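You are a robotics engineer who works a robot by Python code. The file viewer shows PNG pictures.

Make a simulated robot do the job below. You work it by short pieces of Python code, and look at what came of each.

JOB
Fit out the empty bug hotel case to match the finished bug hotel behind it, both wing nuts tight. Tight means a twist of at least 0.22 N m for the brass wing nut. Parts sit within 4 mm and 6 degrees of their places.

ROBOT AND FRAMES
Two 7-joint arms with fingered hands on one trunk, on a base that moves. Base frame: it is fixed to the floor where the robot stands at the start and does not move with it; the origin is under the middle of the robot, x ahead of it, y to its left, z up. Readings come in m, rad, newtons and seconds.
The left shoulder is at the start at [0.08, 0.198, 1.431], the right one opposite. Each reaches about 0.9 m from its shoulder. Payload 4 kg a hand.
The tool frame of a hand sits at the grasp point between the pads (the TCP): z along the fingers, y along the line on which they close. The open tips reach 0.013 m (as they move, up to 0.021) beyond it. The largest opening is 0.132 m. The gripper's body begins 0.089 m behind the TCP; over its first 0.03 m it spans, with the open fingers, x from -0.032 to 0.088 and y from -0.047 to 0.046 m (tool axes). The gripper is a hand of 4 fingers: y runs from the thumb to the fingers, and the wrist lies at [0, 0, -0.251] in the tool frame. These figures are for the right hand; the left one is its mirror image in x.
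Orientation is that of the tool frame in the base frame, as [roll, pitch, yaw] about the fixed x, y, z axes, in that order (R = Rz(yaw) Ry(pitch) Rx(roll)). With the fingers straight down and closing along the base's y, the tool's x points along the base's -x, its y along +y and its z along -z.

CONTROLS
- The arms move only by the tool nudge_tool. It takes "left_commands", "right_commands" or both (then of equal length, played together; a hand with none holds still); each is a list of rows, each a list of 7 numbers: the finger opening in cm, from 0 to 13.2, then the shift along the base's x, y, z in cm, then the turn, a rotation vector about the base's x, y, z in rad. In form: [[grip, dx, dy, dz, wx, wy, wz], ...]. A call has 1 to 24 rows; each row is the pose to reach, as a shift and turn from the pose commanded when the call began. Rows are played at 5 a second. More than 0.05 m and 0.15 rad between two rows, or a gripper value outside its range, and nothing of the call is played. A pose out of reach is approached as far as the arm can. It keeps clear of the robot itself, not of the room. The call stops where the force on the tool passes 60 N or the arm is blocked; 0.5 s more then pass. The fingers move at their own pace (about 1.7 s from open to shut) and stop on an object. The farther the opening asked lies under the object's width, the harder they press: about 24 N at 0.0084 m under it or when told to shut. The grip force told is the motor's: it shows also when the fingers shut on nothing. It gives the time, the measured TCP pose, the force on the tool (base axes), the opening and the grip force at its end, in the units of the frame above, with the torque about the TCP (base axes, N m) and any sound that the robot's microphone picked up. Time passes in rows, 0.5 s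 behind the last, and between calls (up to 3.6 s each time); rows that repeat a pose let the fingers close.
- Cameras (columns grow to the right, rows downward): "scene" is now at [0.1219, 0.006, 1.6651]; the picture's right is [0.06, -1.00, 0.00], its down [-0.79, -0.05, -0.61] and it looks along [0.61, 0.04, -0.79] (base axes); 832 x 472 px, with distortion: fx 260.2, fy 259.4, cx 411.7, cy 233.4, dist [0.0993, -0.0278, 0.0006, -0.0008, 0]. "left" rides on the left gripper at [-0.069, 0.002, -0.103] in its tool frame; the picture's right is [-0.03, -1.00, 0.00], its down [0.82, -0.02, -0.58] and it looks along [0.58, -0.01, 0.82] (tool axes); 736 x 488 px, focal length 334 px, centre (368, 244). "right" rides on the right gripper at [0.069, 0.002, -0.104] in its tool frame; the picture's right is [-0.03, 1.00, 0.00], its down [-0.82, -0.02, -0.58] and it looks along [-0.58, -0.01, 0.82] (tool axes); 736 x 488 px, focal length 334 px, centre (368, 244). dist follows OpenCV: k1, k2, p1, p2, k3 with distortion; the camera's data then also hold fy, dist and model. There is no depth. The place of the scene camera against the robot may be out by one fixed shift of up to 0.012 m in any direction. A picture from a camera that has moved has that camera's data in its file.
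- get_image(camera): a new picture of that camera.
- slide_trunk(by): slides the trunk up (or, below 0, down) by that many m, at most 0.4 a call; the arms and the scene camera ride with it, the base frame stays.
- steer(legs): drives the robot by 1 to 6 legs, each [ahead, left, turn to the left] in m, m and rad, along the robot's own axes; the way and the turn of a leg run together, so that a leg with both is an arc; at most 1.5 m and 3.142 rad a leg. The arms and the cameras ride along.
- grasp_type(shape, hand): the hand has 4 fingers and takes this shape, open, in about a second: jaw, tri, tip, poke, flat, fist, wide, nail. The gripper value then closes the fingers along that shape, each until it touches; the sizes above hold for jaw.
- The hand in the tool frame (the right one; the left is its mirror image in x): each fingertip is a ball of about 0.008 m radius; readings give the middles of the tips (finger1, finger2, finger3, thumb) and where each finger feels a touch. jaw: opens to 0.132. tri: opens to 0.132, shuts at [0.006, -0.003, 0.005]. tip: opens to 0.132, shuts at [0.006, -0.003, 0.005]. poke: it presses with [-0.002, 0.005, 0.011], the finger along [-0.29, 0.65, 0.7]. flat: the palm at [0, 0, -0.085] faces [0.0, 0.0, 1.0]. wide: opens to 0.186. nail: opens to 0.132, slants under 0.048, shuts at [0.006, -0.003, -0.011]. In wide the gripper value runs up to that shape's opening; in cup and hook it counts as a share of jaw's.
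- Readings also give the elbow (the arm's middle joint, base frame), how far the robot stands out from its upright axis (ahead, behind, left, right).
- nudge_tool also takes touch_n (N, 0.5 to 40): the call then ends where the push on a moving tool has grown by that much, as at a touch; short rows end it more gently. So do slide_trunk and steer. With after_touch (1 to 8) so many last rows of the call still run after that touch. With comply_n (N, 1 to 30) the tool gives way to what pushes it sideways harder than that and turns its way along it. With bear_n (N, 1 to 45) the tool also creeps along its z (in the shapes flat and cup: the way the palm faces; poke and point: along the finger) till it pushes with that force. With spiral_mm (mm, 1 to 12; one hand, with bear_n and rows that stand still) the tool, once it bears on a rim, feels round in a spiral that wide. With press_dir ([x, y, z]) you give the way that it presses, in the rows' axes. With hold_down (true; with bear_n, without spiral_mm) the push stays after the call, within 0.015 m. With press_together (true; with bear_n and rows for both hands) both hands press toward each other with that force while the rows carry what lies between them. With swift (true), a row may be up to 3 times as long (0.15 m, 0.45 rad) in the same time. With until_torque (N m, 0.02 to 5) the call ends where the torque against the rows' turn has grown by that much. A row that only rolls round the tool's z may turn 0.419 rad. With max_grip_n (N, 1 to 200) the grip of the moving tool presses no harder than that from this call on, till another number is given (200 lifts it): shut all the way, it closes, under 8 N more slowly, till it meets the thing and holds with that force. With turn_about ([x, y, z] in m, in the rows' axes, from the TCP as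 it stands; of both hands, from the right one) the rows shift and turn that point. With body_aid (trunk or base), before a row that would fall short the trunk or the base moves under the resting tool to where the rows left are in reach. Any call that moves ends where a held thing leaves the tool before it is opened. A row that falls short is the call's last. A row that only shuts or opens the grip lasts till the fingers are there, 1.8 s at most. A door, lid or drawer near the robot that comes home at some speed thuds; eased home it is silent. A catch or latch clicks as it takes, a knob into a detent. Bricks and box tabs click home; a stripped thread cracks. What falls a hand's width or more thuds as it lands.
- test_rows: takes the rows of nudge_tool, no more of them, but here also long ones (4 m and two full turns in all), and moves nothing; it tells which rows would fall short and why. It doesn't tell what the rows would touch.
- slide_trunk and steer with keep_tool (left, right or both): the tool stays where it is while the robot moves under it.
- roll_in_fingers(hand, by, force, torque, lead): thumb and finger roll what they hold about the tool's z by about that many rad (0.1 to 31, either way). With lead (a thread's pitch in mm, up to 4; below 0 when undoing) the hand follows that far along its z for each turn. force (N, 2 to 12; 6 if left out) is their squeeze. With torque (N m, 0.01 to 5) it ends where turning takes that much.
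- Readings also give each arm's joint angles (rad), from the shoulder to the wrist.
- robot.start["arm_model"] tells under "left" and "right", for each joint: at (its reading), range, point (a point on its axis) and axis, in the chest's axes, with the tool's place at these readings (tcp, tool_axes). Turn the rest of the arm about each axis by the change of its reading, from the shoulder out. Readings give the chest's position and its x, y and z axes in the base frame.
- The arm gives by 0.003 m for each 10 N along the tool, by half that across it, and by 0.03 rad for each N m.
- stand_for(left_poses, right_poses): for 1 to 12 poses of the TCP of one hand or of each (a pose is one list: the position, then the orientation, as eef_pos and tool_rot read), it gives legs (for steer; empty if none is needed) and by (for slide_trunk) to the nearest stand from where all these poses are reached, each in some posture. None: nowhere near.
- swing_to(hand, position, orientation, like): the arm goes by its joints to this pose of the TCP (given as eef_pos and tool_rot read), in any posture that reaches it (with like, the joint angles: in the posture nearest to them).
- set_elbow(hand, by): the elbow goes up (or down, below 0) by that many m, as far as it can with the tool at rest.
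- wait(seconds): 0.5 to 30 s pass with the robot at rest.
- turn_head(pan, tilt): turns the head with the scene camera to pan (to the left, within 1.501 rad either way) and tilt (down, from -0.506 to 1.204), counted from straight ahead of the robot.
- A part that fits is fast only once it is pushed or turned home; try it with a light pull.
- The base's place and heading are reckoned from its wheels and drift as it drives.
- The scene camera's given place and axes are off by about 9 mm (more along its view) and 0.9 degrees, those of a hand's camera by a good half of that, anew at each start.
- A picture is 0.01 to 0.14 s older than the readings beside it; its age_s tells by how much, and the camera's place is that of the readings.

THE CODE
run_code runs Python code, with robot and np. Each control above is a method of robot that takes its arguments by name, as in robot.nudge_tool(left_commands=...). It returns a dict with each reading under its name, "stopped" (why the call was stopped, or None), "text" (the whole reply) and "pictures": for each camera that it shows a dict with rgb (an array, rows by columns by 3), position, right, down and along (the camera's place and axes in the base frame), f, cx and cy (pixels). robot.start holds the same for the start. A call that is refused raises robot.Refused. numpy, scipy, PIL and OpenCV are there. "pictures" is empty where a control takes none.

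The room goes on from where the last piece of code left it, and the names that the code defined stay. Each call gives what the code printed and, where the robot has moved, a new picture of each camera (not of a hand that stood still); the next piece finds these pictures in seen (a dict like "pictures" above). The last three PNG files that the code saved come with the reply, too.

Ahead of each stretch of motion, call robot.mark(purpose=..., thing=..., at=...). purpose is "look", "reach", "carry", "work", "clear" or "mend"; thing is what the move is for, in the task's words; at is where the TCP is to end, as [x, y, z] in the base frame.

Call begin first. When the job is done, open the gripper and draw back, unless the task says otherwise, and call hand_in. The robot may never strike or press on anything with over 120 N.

Request:
begin()

```text
The code runs in /workdir/runs/start0.
clock: 0.0
left_eef_pos: [0.3829, 0.2543, 1.022]
left_tool_rot: [-3.141, -0.003, -3.141]
left_force: [-0.7, 0.4, -0.1]
left_wrist_torque: [0.0, 0.0, 0.0]
left_gripper_width: 0.1317
left_gripper_force: 0.1
left_shape: jaw
left_fingertips: [[-0.0183, 0.0744, 0.0054], [0.0185, 0.0734, 0.0042], [0.0184, -0.074, 0.0047], [-0.0185, -0.0738, 0.0042]]
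left_joint angles: [0.185, -0.668, 1.227, 1.456, 1.99, 2.704, -2.908]
left_elbow: [0.0932, 0.1986, 1.1745]
right_eef_pos: [0.3767, -0.0934, 1.0557]
right_tool_rot: [3.141, 0.0, 3.141]
right_force: [0.9, 0.5, -0.4]
right_wrist_torque: [0.01, -0.01, 0.04]
right_gripper_width: 0.1321
right_gripper_force: 0.0
right_shape: jaw
right_fingertips: [[0.0175, 0.0745, 0.0046], [-0.0186, 0.0738, 0.0045], [-0.0176, -0.0749, 0.0046], [0.0181, -0.074, 0.0053]]
right_joint angles: [-0.337, -0.738, 1.459, 1.314, 1.937, 2.761, 0.705]
right_elbow: [0.1054, -0.1883, 1.2044]
trunk travel left (down, up): [-0.84, 0.0]
robot x, y, heading: [0.0024, -0.0021, 0.003]
stands out: [0.477, 0.275, 0.337, 0.305]
chest position: [0.0018, 0.0005, 1.4294]
chest axes: [[1.0, 0.0, -0.0011], [0.0, 1.0, -0.0003], [0.0011, 0.0003, 1.0]]
head pan, tilt: [0.063, 0.909]
at 0 s; pictures: scene, right, left
```

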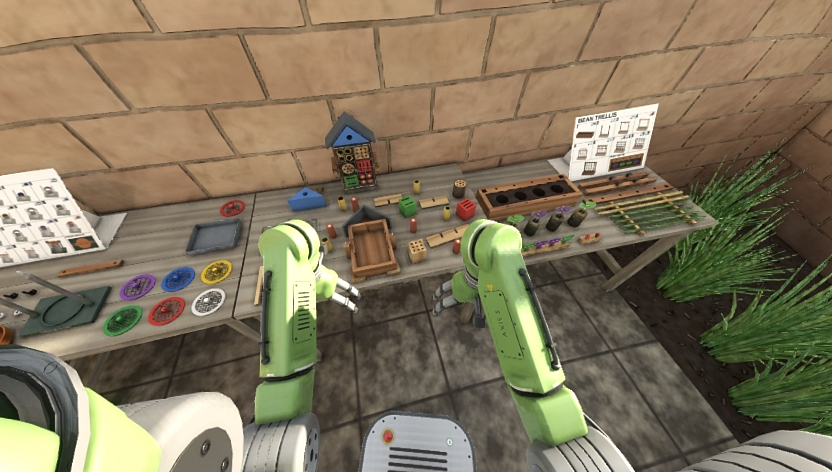

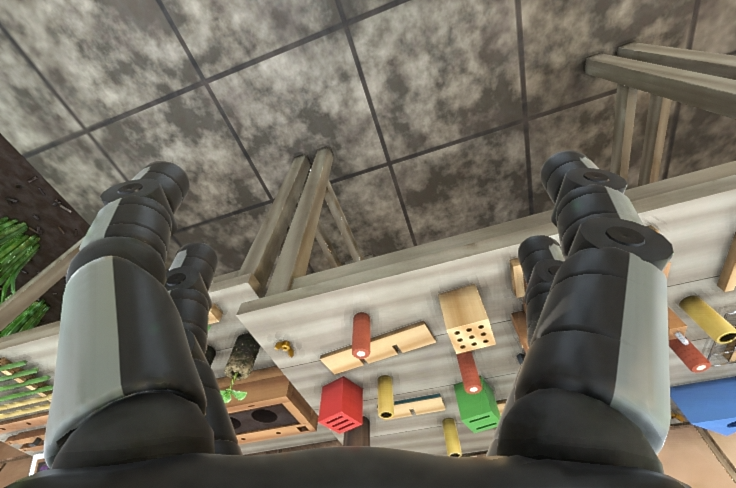

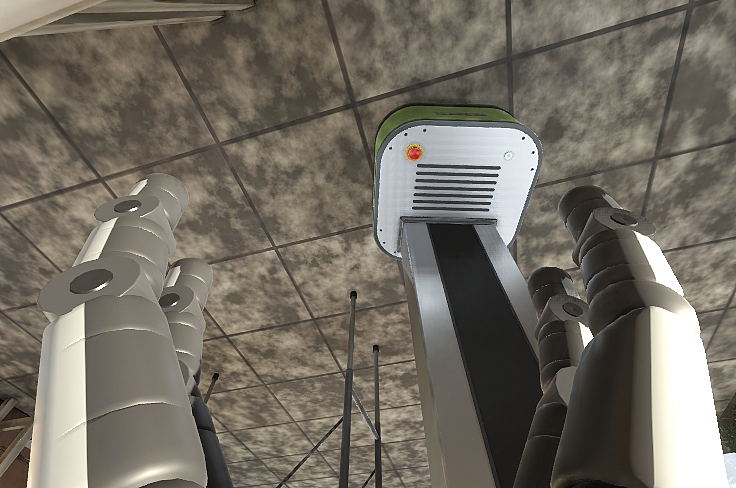

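```python
import cv2, os, json
from PIL import Image
print(robot.start.keys())
P=robot.start['pictures']
for k,v in P.items():
    print(k,{a:(b if a!='rgb' else b.shape) for a,b in v.items()})
def crop(img,x0,y0,x1,y1,s,name):
    im=Image.fromarray(img[y0:y1,x0:x1]).resize(((x1-x0)*s,(y1-y0)*s),Image.LANCZOS); im.save(name)
crop(P['scene']['rgb'],250,90,530,310,5,'a.png')
crop(P['scene']['rgb'],310,100,400,200,12,'b.png')
print(robot.start['arm_model'])
print(robot.start['text'])
```

```text
dict_keys(['stopped', 'text', 'clock', 'left_eef_pos', 'left_tool_rot', 'left_force', 'left_wrist_torque', 'left_gripper_width', 'left_gripper_force', 'left_shape', 'left_fingertips', 'left_joint angles', 'left_elbow', 'right_eef_pos', 'right_tool_rot', 'right_force', 'right_wrist_torque', 'right_gripper_width', 'right_gripper_force', 'right_shape', 'right_fingertips', 'right_joint angles', 'right_elbow', 'trunk travel left (down, up)', 'robot x, y, heading', 'stands out', 'chest position', 'chest axes', 'head pan, tilt', 'pictures', 'arm_model'])
scene {'position': array([0.1219, 0.006 , 1.6651]), 'right': array([ 6.24e-02, -9.98e-01,  2.00e-04]), 'down': array([-0.7879, -0.0494, -0.6138]), 'along': array([ 0.6126,  0.0382, -0.7895]), 'f': 260.2, 'cx': 411.7, 'cy': 233.4, 'fy': 259.4, 'dist': array([ 0.0993, -0.0278,  0.0006, -0.0008,  0.    ]), 'model': 'radial', 'age_s': 0.08, 'rgb': (472, 832, 3)}
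right {'position': array([ 0.3083, -0.0917,  1.1608]), 'right': array([ 0.0254,  0.9997, -0.0017]), 'down': array([ 0.817 , -0.0198,  0.5763]), 'along': array([ 0.5761, -0.016 , -0.8172]), 'f': 333.5, 'cx': 368.0, 'cy': 244.0, 'age_s': 0.097, 'rgb': (488, 736, 3)}
left {'position': array([0.4521, 0.2549, 1.1259]), 'right': array([ 2.580e-02, -9.997e-01,  1.000e-04]), 'down': array([-0.8155, -0.021 ,  0.5784]), 'along': array([-0.5782, -0.015 , -0.8157]), 'f': 333.5, 'cx': 368.0, 'cy': 244.0, 'age_s': 0.087, 'rgb': (488, 736, 3)}
{'left': {'at': [0.18413, -0.66794, 1.22662, 1.45543, 1.98933, 2.70369, -2.90719], 'range': [[-1.8675, 1.8675], [-1.15192, 2.16421], [-0.45379, 1.65806], [0.03491, 2.56563], [-2.86234, 2.86234], [-2.86234, 2.86234], [-3.00197, 3.00197]], 'point': [[0.0783, 0.1971, 0.1003], [0.0784, 0.1972, 0.0003], [-0.0237, 0.1782, -0.1317], [0.094, 0.2001, -0.2549], [0.1959, 0.2191, -0.2454], [0.3801, 0.2534, -0.1562], [0.3801, 0.2534, -0.2262]], 'axis': [[-0.0011, -0.0003, 1.0], [0.1832, -0.9831, 0.0], [0.1832, -0.9831, 0.0], [0.1832, -0.9831, 0.0], [-0.8875, -0.1653, -0.43], [-0.8429, 0.201, 0.4992], [-0.0012, -0.0003, 1.0]], 'slides': [False, False, False, False, False, False, False], 'tcp': [0.3804, 0.2534, -0.4075], 'tool_axes': [[-1.0, 0.0, -0.0012], [-0.0001, 1.0, 0.0003], [0.0012, 0.0003, -1.0]]}, 'right': {'at': [-0.33737, -0.7388, 1.45875, 1.31371, 1.93766, 2.76198, 0.70424], 'range': [[-1.8675, 1.8675], [-1.15192, 2.16421], [-0.45379, 1.65806], [0.03491, 2.56563], [-2.86234, 2.86234], [-2.86234, 2.86234], [-3.00197, 3.00197]], 'point': [[0.0783, -0.1979, 0.1002], [0.0784, -0.1979, 0.0002], [-0.0281, -0.2353, -0.1241], [0.102, -0.1897, -0.2265], [0.1996, -0.1554, -0.215], [0.3747, -0.094, -0.1222], [0.3748, -0.094, -0.1922]], 'axis': [[0.0011, 0.0003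, -1.0], [0.331, -0.9436, 0.0001], [0.331, -0.9436, 0.0001], [0.331, -0.9436, 0.0001], [0.8439, 0.2961, 0.4475], [0.6606, 0.5608, -0.4991], [0.0013, 0.0004, -1.0]], 'slides': [False, False, False, False, False, False, False], 'tcp': [0.375, -0.0939, -0.3735], 'tool_axes': [[-1.0, 0.0001, -0.0013], [0.0001, 1.0, 0.0004], [0.0013, 0.0004, -1.0]]}}
clock: 0.0
left_eef_pos: [0.3829, 0.2543, 1.022]
left_tool_rot: [-3.141, -0.003, -3.141]
left_force: [-0.7, 0.4, -0.1]
left_wrist_torque: [0.0, 0.0, 0.0]
left_gripper_width: 0.1317
left_gripper_force: 0.1
left_shape: jaw
left_fingertips: [[-0.0183, 0.0744, 0.0054], [0.0185, 0.0734, 0.0042], [0.0184, -0.074, 0.0047], [-0.0185, -0.0738, 0.0042]]
left_joint angles: [0.185, -0.668, 1.227, 1.456, 1.99, 2.704, -2.908]
left_elbow: [0.0932, 0.1986, 1.1745]
right_eef_pos: [0.3767, -0.0934, 1.0557]
right_tool_rot: [3.141, 0.0, 3.141]
right_force: [0.9, 0.5, -0.4]
right_wrist_torque: [0.01, -0.01, 0.04]
right_gripper_width: 0.1321
right_gripper_force: 0.0
right_shape: jaw
right_fingertips: [[0.0175, 0.0745, 0.0046], [-0.0186, 0.0738, 0.0045], [-0.0176, -0.0749, 0.0046], [0.0181, -0.074, 0.0053]]
right_joint angles: [-0.337, -0.738, 1.459, 1.314, 1.937, 2.761, 0.705]
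right_elbow: [0.1054, -0.1883, 1.2044]
trunk travel left (down, up): [-0.84, 0.0]
robot x, y, heading: [0.0024, -0.0021, 0.003]
stands out: [0.477, 0.275, 0.337, 0.305]
chest position: [0.0018, 0.0005, 1.4294]
chest axes: [[1.0, 0.0, -0.0011], [0.0, 1.0, -0.0003], [0.0011, 0.0003, 1.0]]
head pan, tilt: [0.063, 0.909]
at 0 s; pictures: a.png, b.png
```

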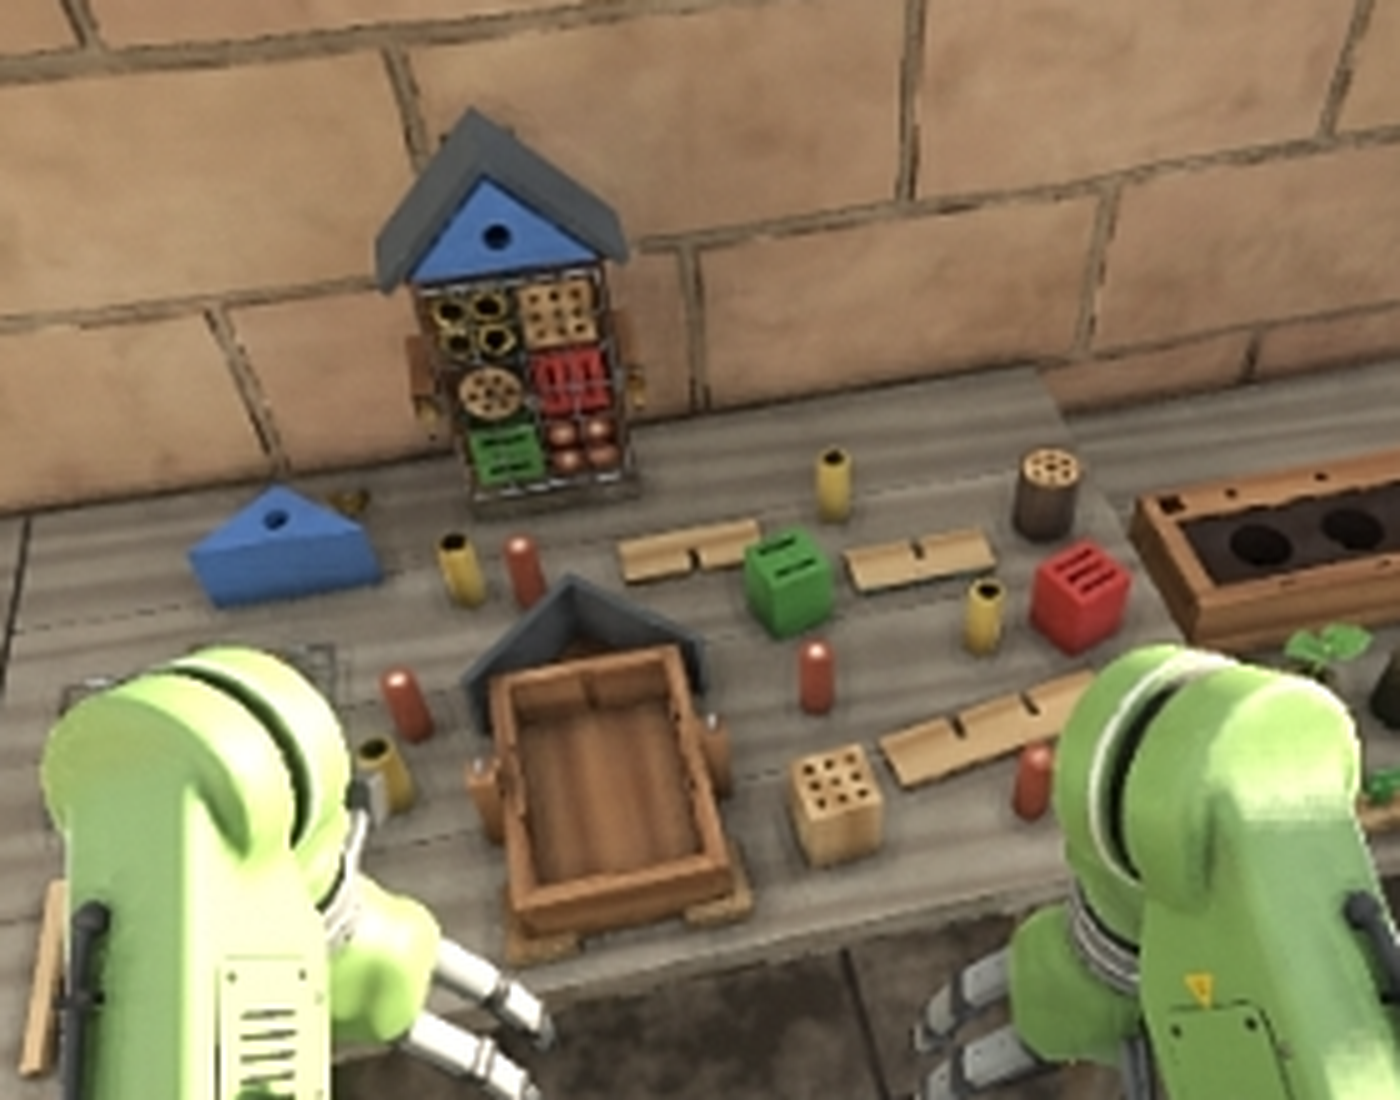

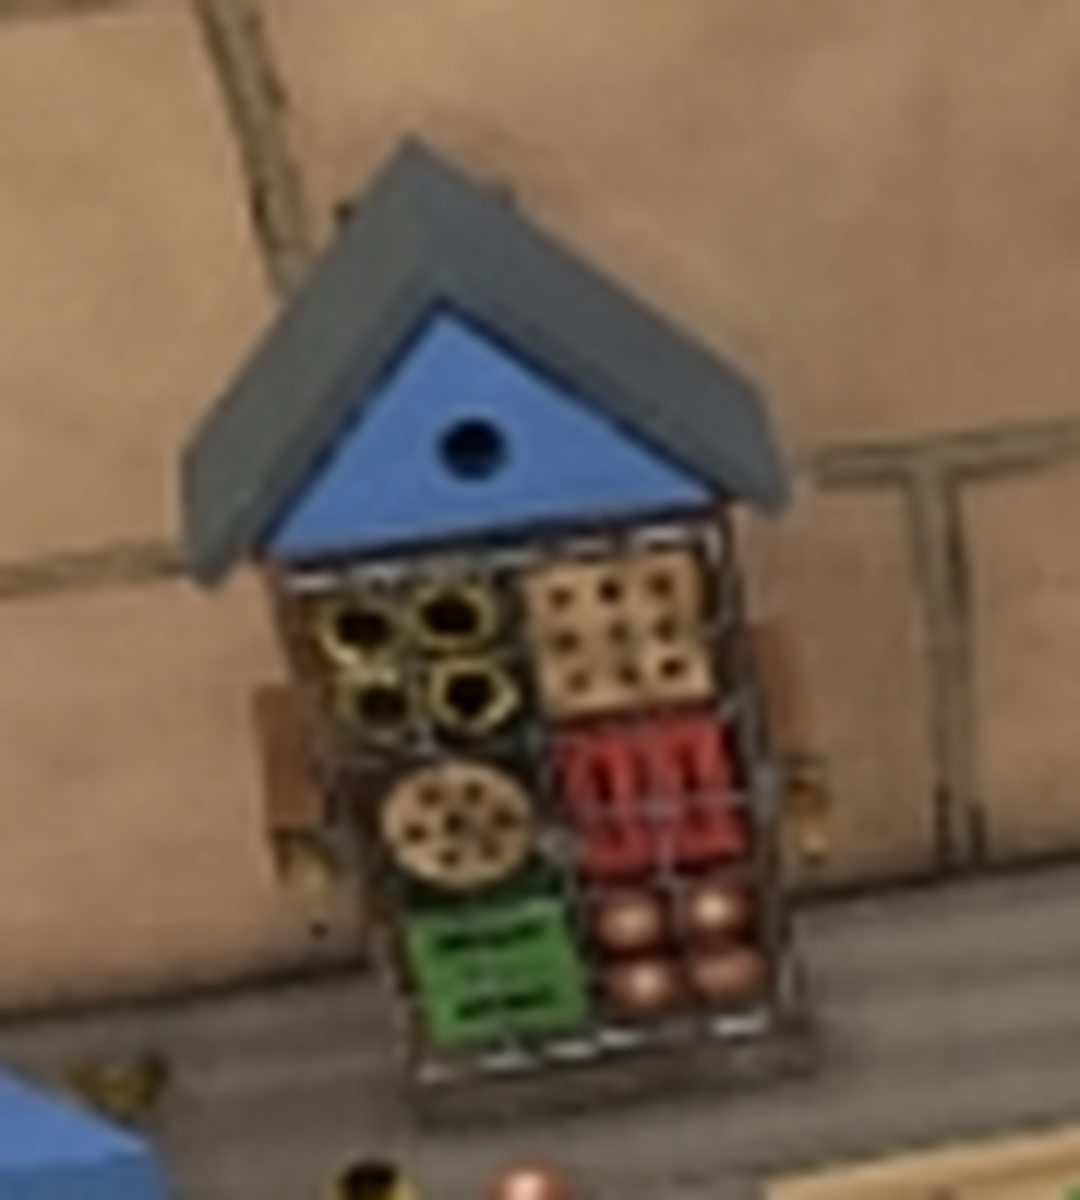

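```python
from scipy.spatial.transform import Rotation as Rot
def ray(c,u,v):
    if 'dist' in c and c.get('dist') is not None:
        K=np.array([[c['f'],0,c['cx']],[0,c.get('fy',c['f']),c['cy']],[0,0,1]])
        x,y=cv2.undistortPointsIter(np.array([[[u,v]]],float),K,np.array(c['dist']),None,None,(3,100,1e-9))[0,0]
    else:
        x,y=(u-c['cx'])/c['f'],(v-c['cy'])/c['f']
    d=x*np.array(c['right'])+y*np.array(c['down'])+np.array(c['along'])
    return np.array(c['position']),d/np.linalg.norm(d)
def onz(c,u,v,z):
    o,d=ray(c,u,v); return o+d*(z-o[2])/d[2]
def proj(c,p):
    p=np.atleast_2d(np.array(p,float))-c['position']
    x=p@c['right'];y=p@c['down'];z=p@c['along']
    x=x/z;y=y/z
    if 'dist' in c and c.get('dist') is not None:
        k1,k2,p1,p2,k3=c['dist']; r2=x*x+y*y; g=1+k1*r2+k2*r2*r2+k3*r2**3
        x,y=x*g+2*p1*x*y+p2*(r2+2*x*x), y*g+p1*(r2+2*y*y)+2*p2*x*y
    return np.stack([c['cx']+c['f']*x,c['cy']+c.get('fy',c['f'])*y],1)
def tri(obs):
    A=np.zeros((3,3));b=np.zeros(3);rs=[]
    for c,u,v in obs:
        o,d=ray(c,u,v);M=np.eye(3)-np.outer(d,d);A+=M;b+=M@o;rs.append((o,M))
    p=np.linalg.solve(A,b)
    return p,[round(float(np.linalg.norm(M@(p-o)))*1000,1) for o,M in rs]
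np.set_printoptions(precision=4,suppress=True,linewidth=160)
S0=P['scene'];R0=P['right']
crop(R0['rgb'],220,240,560,470,4,'a.png')
s=lambda x,y:(250+x/5-0.5,90+y/5-0.5)
print(tri([(S0,*s(833,772)),(R0,471,337)]))
print(tri([(S0,*s(817,650)),(R0,475,389)]))
print(tri([(S0,*s(1038,752)),(R0,361,353)]))
print(tri([(S0,*s(985,590)),(R0,386,414)]))
print(tri([(S0,*s(1083,567)),(R0,340,422)]))
```

```text
(array([0.6852, 0.0323, 0.8644]), [10.2, 10.2])
(array([0.8002, 0.0528, 0.8712]), [11.2, 11.2])
(array([ 0.7294, -0.1226,  0.8505]), [9.8, 9.8])
(array([ 0.8949, -0.0845,  0.8556]), [9.8, 9.8])
(array([ 0.9402, -0.1707,  0.8445]), [10.2, 10.2])
at 0 s; pictures: a.png
```

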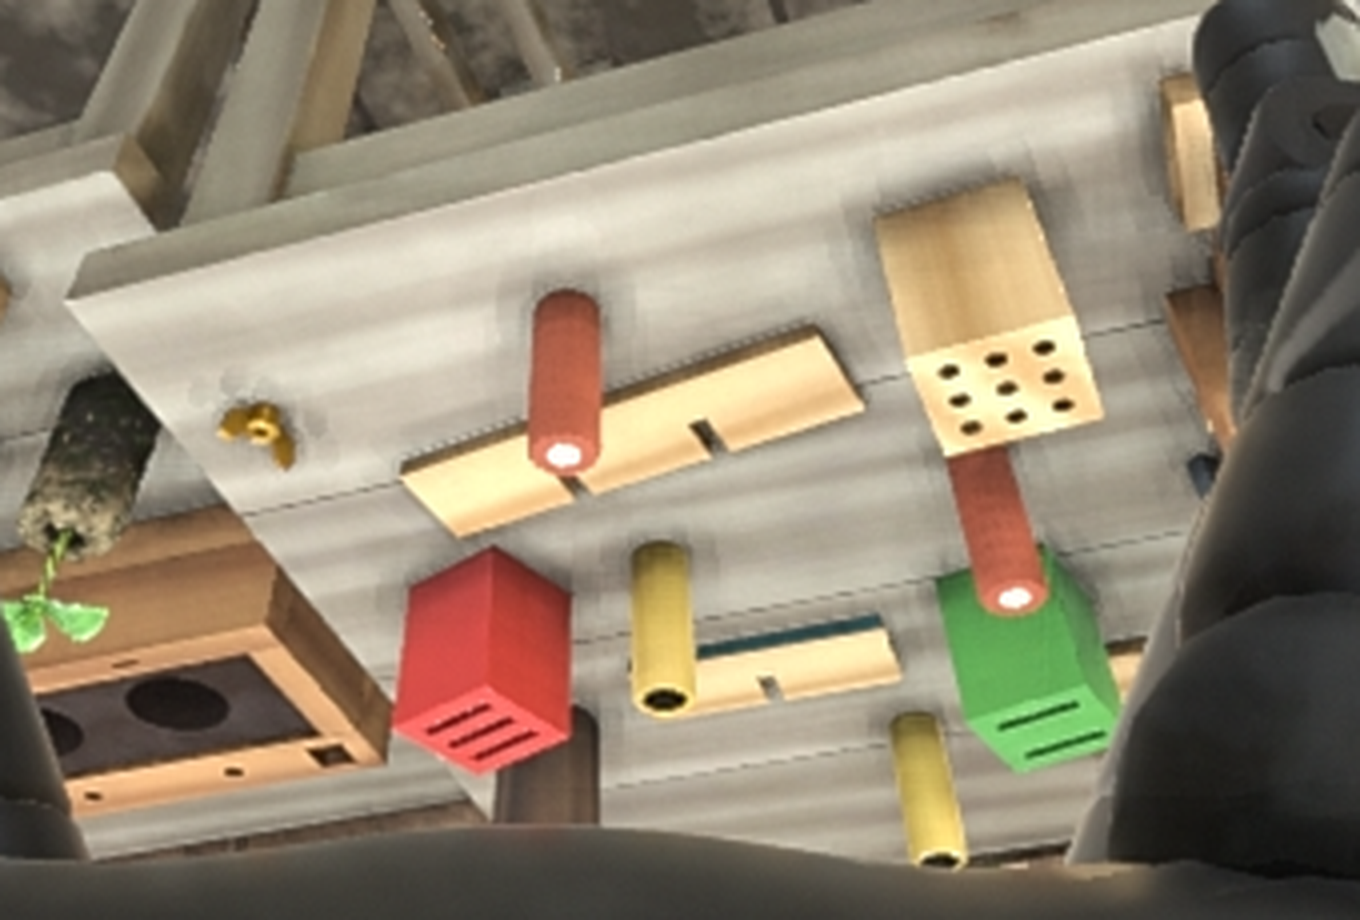

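```python
zt=0.795
for n,(x,y,h) in dict(edgeL=(560,1005,0),edgeR=(1060,885,0),backL=(30,515,0),backR=(1035,368,0),caseFL=(520,908,.06),caseFR=(730,868,.06),caseBL=(490,680,.06),caseBR=(675,645,.06),apex=(572,575,.07),
  gable=(275,520,.05),nutL=(348,500,0.01),y1=(455,543,.06),r1=(520,545,.06),r2=(400,680,.06),y2=(373,748,.06),divA=(690,553,0),divB=(920,560,0),green=(790,558,.06),y3=(833,458,.06),log=(1050,467,.06),y4=(985,590,.06),red=(1083,567,.06),r3=(817,650,.06),wood=(833,772,.06),r4=(1038,752,.06),long=(995,728,0),hotel=(555,500,0),strip0=(40,1070,0),strip1=(60,885,0),mesh=(330,650,0)).items():
    print(n,onz(S0,*s(x,y),zt+h))
print(onz(R0,237,314,zt),onz(R0,519,243,zt),onz(R0,284,348,zt))
crop(S0['rgb'],200,170,340,330,8,'a.png')
```

```text
edgeL [0.5259 0.2116 0.795 ]
edgeR [ 0.648  -0.1527  0.795 ]
backL [0.9932 0.7882 0.795 ]
backR [ 1.2849 -0.1596  0.795 ]
caseFL [0.5695 0.2391 0.855 ]
caseFR [0.6107 0.0951 0.855 ]
caseBL [0.7746 0.3048 0.855 ]
caseBR [0.8214 0.1619 0.855 ]
apex [0.8856 0.2568 0.865 ]
gable [0.9534 0.535  0.845 ]
nutL [1.0259 0.5021 0.805 ]
y1 [0.9265 0.3675 0.855 ]
r1 [0.9281 0.3111 0.855 ]
r2 [0.7701 0.3756 0.855 ]
y2 [0.7018 0.3786 0.855 ]
divA [0.9881 0.1738 0.795 ]
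divB [ 0.9925 -0.0418  0.795 ]
green [0.9279 0.0746 0.855 ]
y3 [1.0606 0.044  0.855 ]
log [ 1.0597 -0.1564  0.855 ]
y4 [ 0.8999 -0.0942  0.855 ]
red [ 0.9322 -0.1787  0.855 ]
r3 [0.8233 0.0448 0.855 ]
wood [0.7006 0.0252 0.855 ]
r4 [ 0.7297 -0.1316  0.855 ]
long [ 0.7977 -0.107   0.795 ]
hotel [1.0511 0.3122 0.795 ]
strip0 [0.4624 0.552  0.795 ]
strip1 [0.6047 0.5999 0.795 ]
mesh [0.8478 0.4712 0.795 ]
[ 0.6962 -0.3088  0.795 ] [0.5694 0.1032 0.795 ] [ 0.7817 -0.249   0.795 ]
at 0 s; pictures: a.png
```

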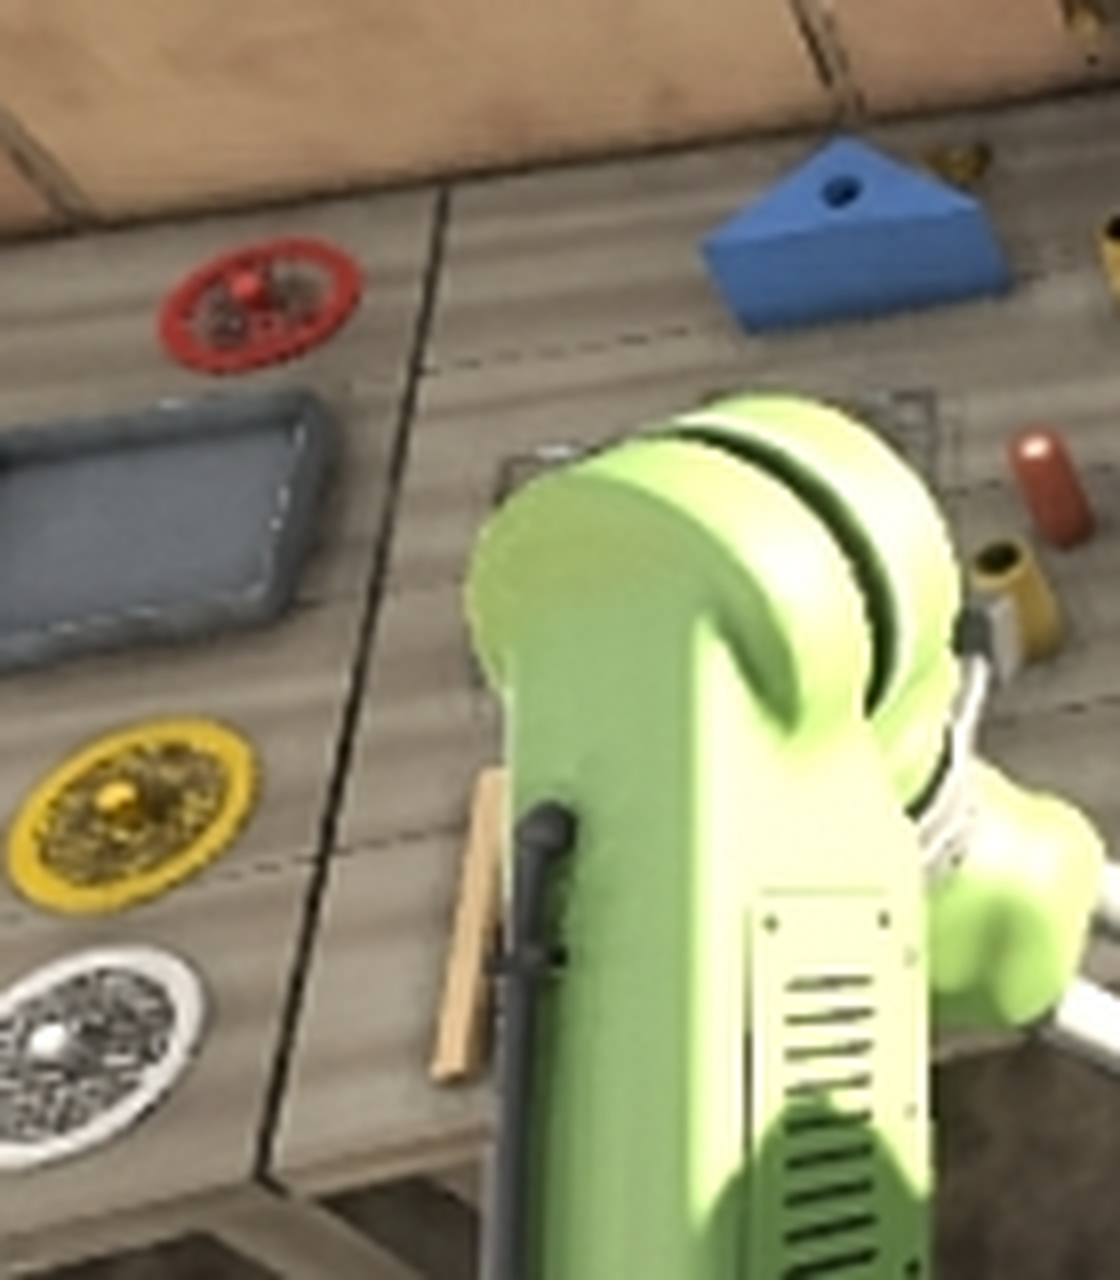

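```python
from scipy.optimize import least_squares
AM=robot.start['arm_model']
def fk(hand,q,full=False):
    m=AM[hand];R=np.eye(3);t=np.zeros(3);pts=[]
    for i in range(7):
        a=np.array(m['axis'][i]);a=a/np.linalg.norm(a);p=np.array(m['point'][i])
        pts.append(R@p+t)
        Ri=Rot.from_rotvec(a*(q[i]-m['at'][i])).as_matrix()
        t=R@(p-Ri@p)+t;R=R@Ri
    P_=R@np.array(m['tcp'])+t;RR=R@np.array(m['tool_axes']).T
    return (P_,RR,np.array(pts)) if full else (P_,RR)
def ik(hand,p,R,q0=None,w=0.002):
    m=AM[hand];lo,hi=np.array(m['range']).T;q0=np.array(m['at']) if q0 is None else np.array(q0)
    q0=np.clip(q0,lo+.021,hi-.021)
    def f(q):
        P_,RR=fk(hand,q);return np.r_[P_-p,0.2*Rot.from_matrix(RR@R.T).as_rotvec(),w*(q-q0)]
    r=least_squares(f,q0,bounds=(lo+.02,hi-.02),max_nfev=60);e=f(r.x)
    return r.x,np.linalg.norm(e[:3]),np.linalg.norm(e[3:6])/0.2
def Rz(a): return Rot.from_euler('z',a).as_matrix()
def Ry(a): return Rot.from_euler('y',a).as_matrix()
def Rx(a): return Rot.from_euler('x',a).as_matrix()
RD=np.diag([-1.,1,-1])
for dz in (-0.62,-0.52,-0.42,-0.32):
    out=[]
    for r in (0.2,0.3,0.4,0.5,0.55,0.58,0.6,0.62,0.65):
        q,e,er=ik('right',np.array([0.078+r,-0.198,dz]),RD)
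        out.append((r,round(e*1000),round(er,2)))
    print(dz,out)
for r in (0.2,0.3,0.4,0.5,.58):
    q,e,er=ik('right',np.array([0.078+r,-0.198,-0.42]),RD); print(r,q,fk('right',q,True)[2][2:6].ravel())
L0=P['left']
for z in (0.2,0.3):
  print(z,[onz(L0,*uv,z) for uv in [(450,119),(378,170),(540,170),(402,218),(495,218)]])
print([onz(R0,*uv,0) for uv in [(305,158),(325,150),(590,62),(622,50),(622,178)]])
```

```text
-0.62 [(0.2, 0, np.float64(0.0)), (0.3, 0, np.float64(0.0)), (0.4, 0, np.float64(0.0)), (0.5, 0, np.float64(0.0)), (0.55, 7, np.float64(0.04)), (0.58, 20, np.float64(0.1)), (0.6, 29, np.float64(0.14)), (0.62, 39, np.float64(0.18)), (0.65, 54, np.float64(0.23))]
-0.52 [(0.2, 0, np.float64(0.0)), (0.3, 0, np.float64(0.0)), (0.4, 0, np.float64(0.0)), (0.5, 0, np.float64(0.0)), (0.55, 0, np.float64(0.0)), (0.58, 0, np.float64(0.0)), (0.6, 5, np.float64(0.03)), (0.62, 13, np.float64(0.07)), (0.65, 26, np.float64(0.14))]
-0.42 [(0.2, 0, np.float64(0.0)), (0.3, 0, np.float64(0.0)), (0.4, 0, np.float64(0.0)), (0.5, 0, np.float64(0.0)), (0.55, 0, np.float64(0.0)), (0.58, 0, np.float64(0.0)), (0.6, 0, np.float64(0.0)), (0.62, 0, np.float64(0.0)), (0.65, 10, np.float64(0.06))]
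-0.32 [(0.2, 20, np.float64(0.12)), (0.3, 8, np.float64(0.06)), (0.4, 0, np.float64(0.0)), (0.5, 0, np.float64(0.0)), (0.55, 0, np.float64(0.0)), (0.58, 0, np.float64(0.0)), (0.6, 0, np.float64(0.0)), (0.62, 0, np.float64(0.0)), (0.65, 3, np.float64(0.02))]
0.2 [ 0.0006 -1.0953  1.1805  1.8401  2.1608  2.4948  0.5897] [-0.0708 -0.1978 -0.0769 -0.0205 -0.1978 -0.2411  0.0836 -0.1978 -0.2409  0.2781 -0.198  -0.1687]
0.3 [ 0.0004 -0.7559  1.2984  1.4035  2.1266  2.5388  0.5556] [-0.0366 -0.1978 -0.1221  0.081  -0.1979 -0.2473  0.1851 -0.1979 -0.2449  0.378  -0.198  -0.1687]
0.4 [ 0.0003 -0.304   1.1683  1.0625  2.1585  2.4979  0.5876] [ 0.0284 -0.1979 -0.1601  0.1795 -0.1979 -0.2416  0.2836 -0.1979 -0.2412  0.478  -0.198  -0.1687]
0.5 [0.0003 0.1953 0.8503 0.801  2.2711 2.3433 0.7002] [ 0.1112 -0.1979 -0.1645  0.2746 -0.1979 -0.2174  0.3784 -0.1979 -0.2253  0.578  -0.198  -0.1687]
0.58 [0.0002 0.6751 0.4494 0.5691 2.4289 2.0919 0.8581] [ 0.1835 -0.1979 -0.1307  0.3506 -0.198  -0.1706  0.4519 -0.1979 -0.1942  0.6578 -0.198  -0.1687]
0.2 [array([0.2134, 0.0281, 0.2   ]), array([0.0632, 0.2154, 0.2   ]), array([ 0.0755, -0.2609,  0.2   ]), array([-0.0986,  0.1309,  0.2   ]), array([-0.0909, -0.169 ,  0.2   ])]
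0.3 [array([0.2392, 0.0526, 0.3   ]), array([0.1052, 0.2196, 0.3   ]), array([ 0.1162, -0.2052,  0.3   ]), array([-0.0391,  0.1443,  0.3   ]), array([-0.0323, -0.1232,  0.3   ])]
[array([ 0.7419, -0.3318,  0.    ]), array([ 0.7143, -0.2568,  0.    ]), array([0.4591, 0.5849, 0.    ]), array([0.4292, 0.6698, 0.    ]), array([0.8482, 0.841 , 0.    ])]
at 0 s; pictures: none, as the robot has not moved
```

```python
robot.mark(purpose="reach",thing="bug hotel case and its parts",at=[0.79,0.095,1.056])
r=robot.steer(legs=[[0.405,0.011,0.299]])
print(r['text'])
```

```text
clock: 3.6
left_eef_pos: [0.6863, 0.4177, 1.0228]
left_tool_rot: [3.141, -0.001, -2.853]
left_force: [0.4, 0.6, -0.1]
left_wrist_torque: [0.0, 0.02, -0.01]
left_gripper_width: 0.1317
left_gripper_force: 0.0
left_shape: jaw
left_fingertips: [[-0.0183, 0.0744, 0.0054], [0.0185, 0.0734, 0.0042], [0.0184, -0.074, 0.0047], [-0.0185, -0.0738, 0.0042]]
left_joint angles: [0.185, -0.658, 1.216, 1.473, 1.939, 2.759, -2.957]
left_elbow: [0.429, 0.2885, 1.1712]
right_eef_pos: [0.7801, 0.0832, 1.0577]
right_tool_rot: [-3.141, 0.0, -2.853]
right_force: [-0.5, 0.6, -0.3]
right_wrist_torque: [0.01, 0.01, 0.01]
right_gripper_width: 0.1321
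right_gripper_force: 0.1
right_shape: jaw
right_fingertips: [[0.0175, 0.0745, 0.0046], [-0.0186, 0.0738, 0.0045], [-0.0176, -0.0749, 0.0046], [0.0181, -0.074, 0.0053]]
right_joint angles: [-0.339, -0.752, 1.485, 1.302, 1.927, 2.775, 0.693]
right_elbow: [0.5442, -0.0844, 1.2025]
trunk travel left (down, up): [-0.836, 0.004]
robot x, y, heading: [0.3972, 0.0665, 0.287]
stands out: [0.475, 0.275, 0.337, 0.306]
chest position: [0.392, 0.0662, 1.427]
chest axes: [[0.959, 0.2833, 0.0009], [-0.2833, 0.959, -0.0001], [-0.0009, -0.0002, 1.0]]
head pan, tilt: [0.063, 0.909]
at 4 s; pictures: scene, right, left
```

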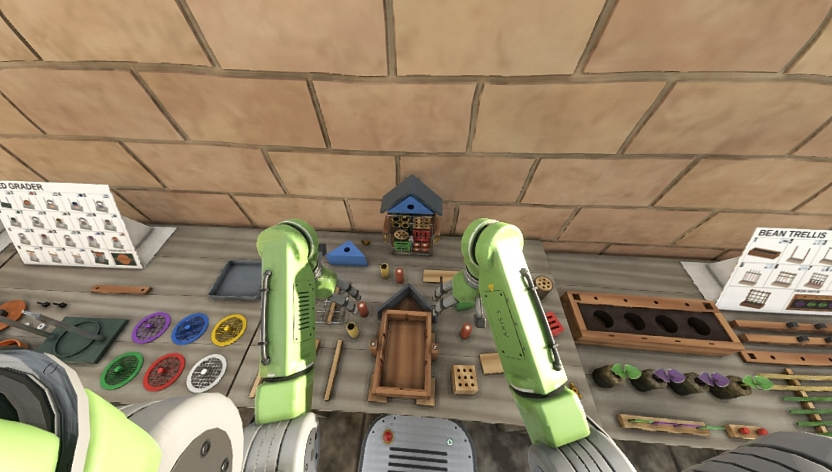

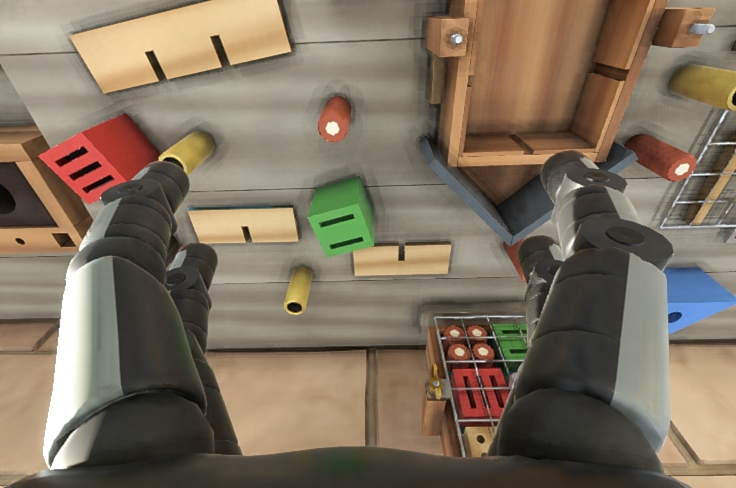

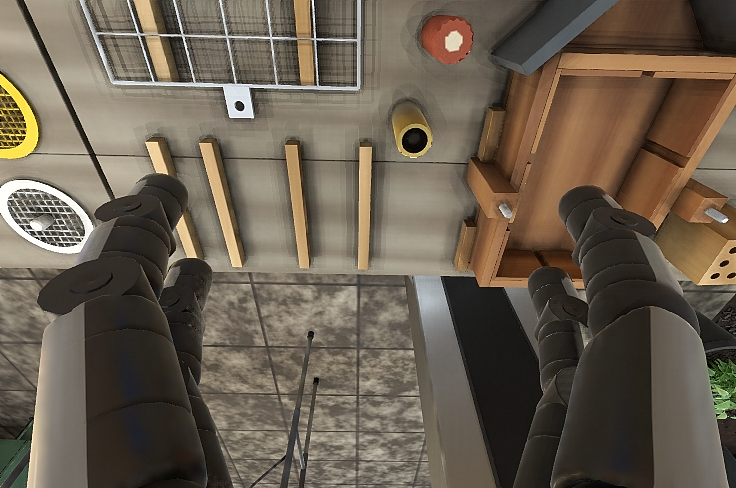

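```python
import pickle
LOG={'0':P}
def keep(name,d=None):
    LOG[name]=dict(seen if d is None else d); return LOG[name]
V1=keep('1')
crop(V1['scene']['rgb'],300,165,570,420,5,'a.png')
crop(V1['right']['rgb'],400,0,736,260,4,'b.png')
crop(V1['right']['rgb'],400,290,560,470,7,'c.png')
```

```text
at 4 s; pictures: a.png, b.png, c.png
```

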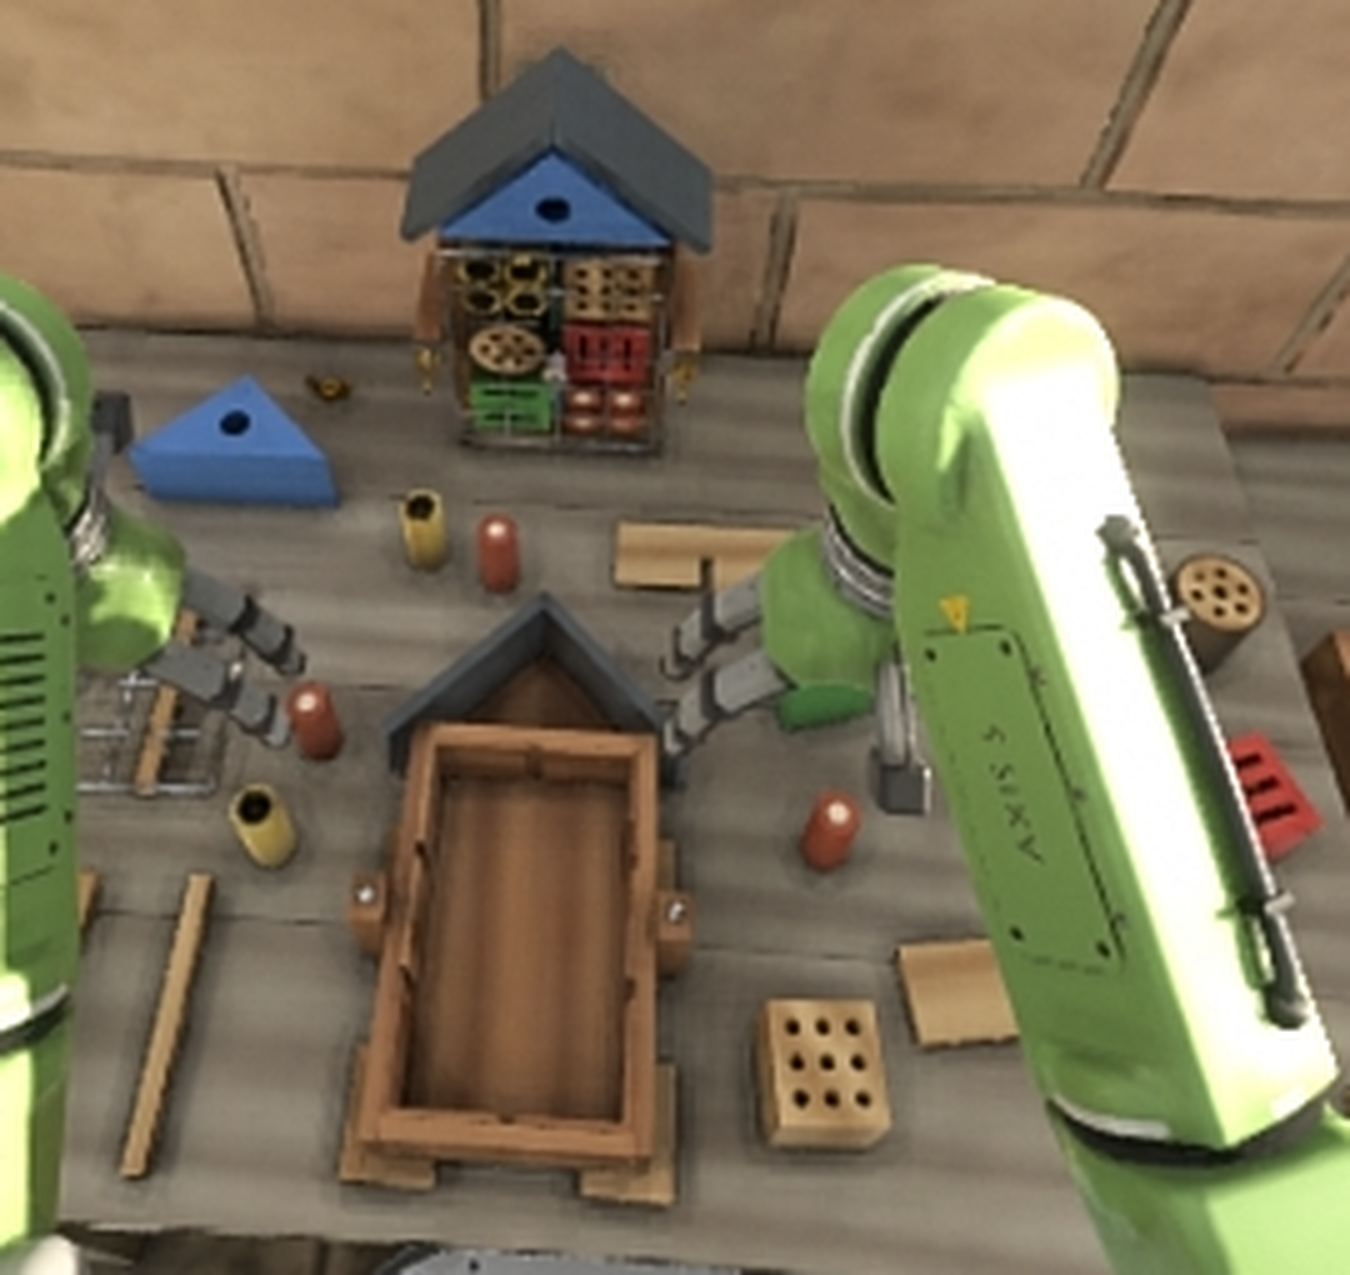

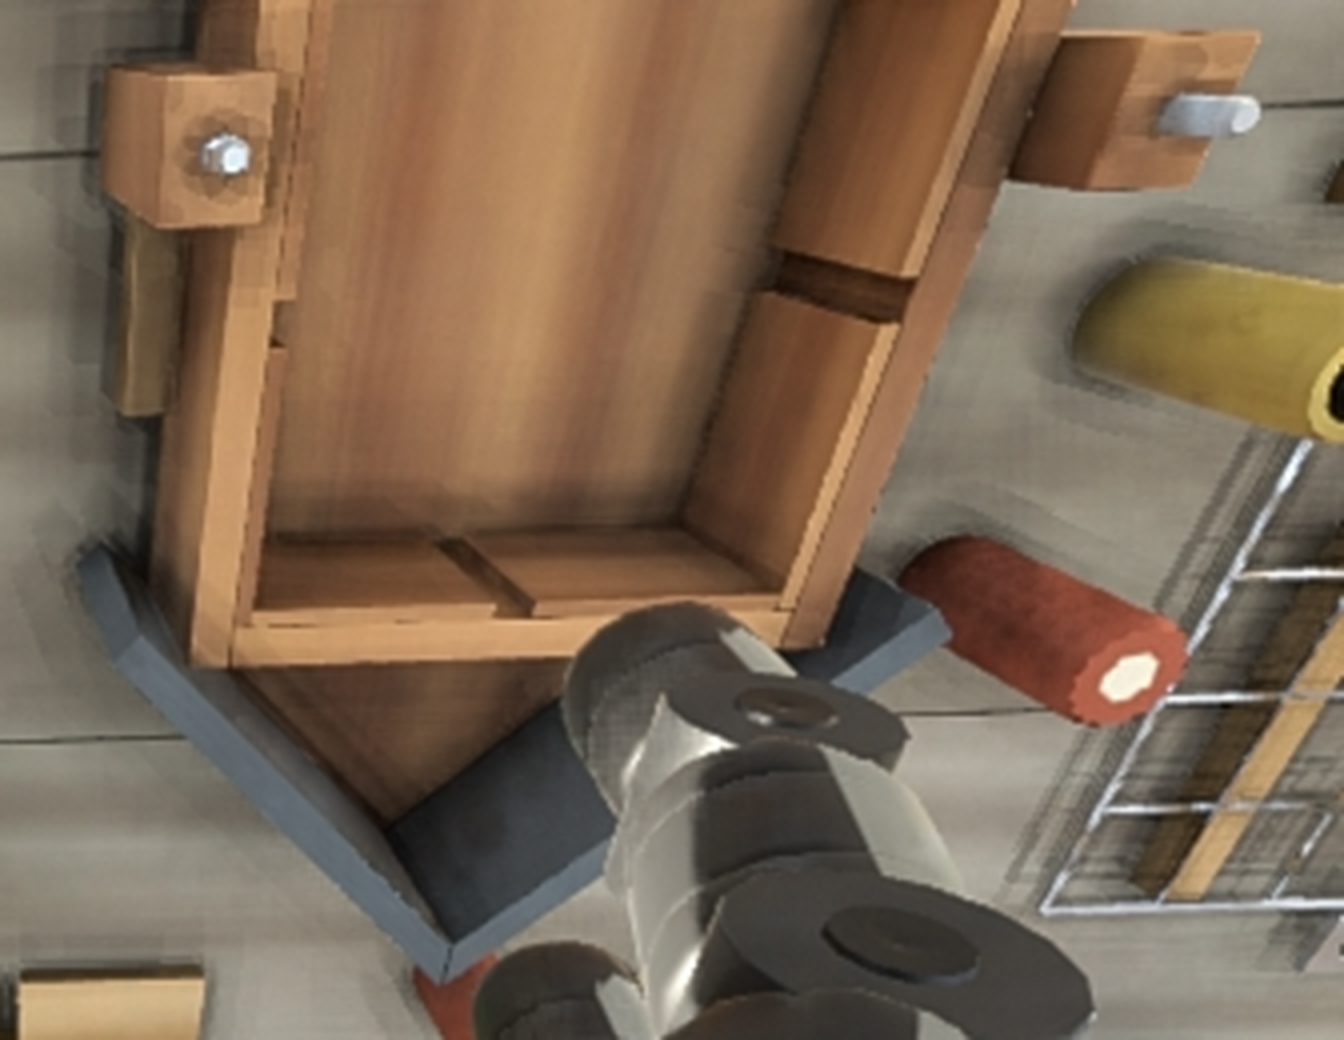

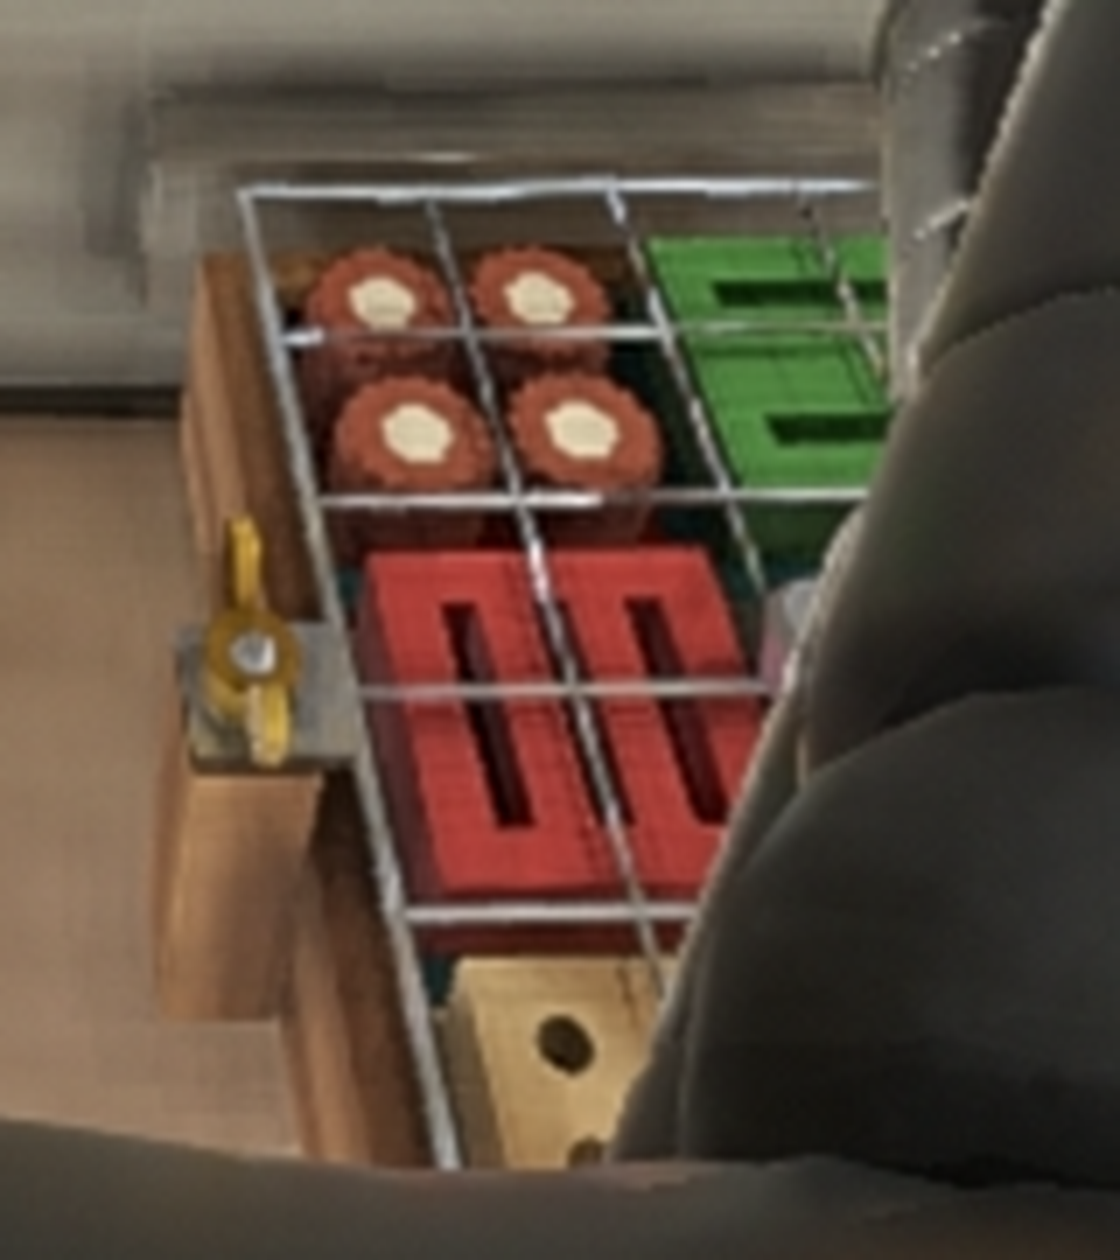

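```python
from PIL import ImageDraw
def gcrop(c,x0,y0,x1,y1,s,name,step=20,pts=None,gamma=1.0):
    img=c['rgb'] if isinstance(c,dict) else c
    sub=img[y0:y1,x0:x1]
    if gamma!=1.0: sub=(255*(sub/255.)**gamma).astype(np.uint8)
    im=Image.fromarray(sub).resize(((x1-x0)*s,(y1-y0)*s),Image.BICUBIC); d=ImageDraw.Draw(im)
    for x in range((x0//step+1)*step,x1,step):
        X=(x-x0+0.5)*s; d.line([X,0,X,8],fill=(255,255,0)); d.text((X+2,8),str(x),fill=(255,255,0))
    for y in range((y0//step+1)*step,y1,step):
        Y=(y-y0+0.5)*s; d.line([0,Y,8,Y],fill=(255,255,0)); d.text((10,Y-5),str(y),fill=(255,255,0))
    if pts is not None:
        for u,v in pts:
            X=(u-x0+0.5)*s;Y=(v-y0+0.5)*s; d.line([X-5,Y,X+5,Y],fill=(0,255,255)); d.line([X,Y-5,X,Y+5],fill=(0,255,255))
    im.save(name)
gcrop(V1['left'],400,0,736,310,4,'a.png')
gcrop(V1['left'],60,0,480,290,3,'b.png')
gcrop(V1['right'],20,0,470,330,3,'c.png')
```

```text
at 4 s; pictures: a.png, b.png, c.png
```

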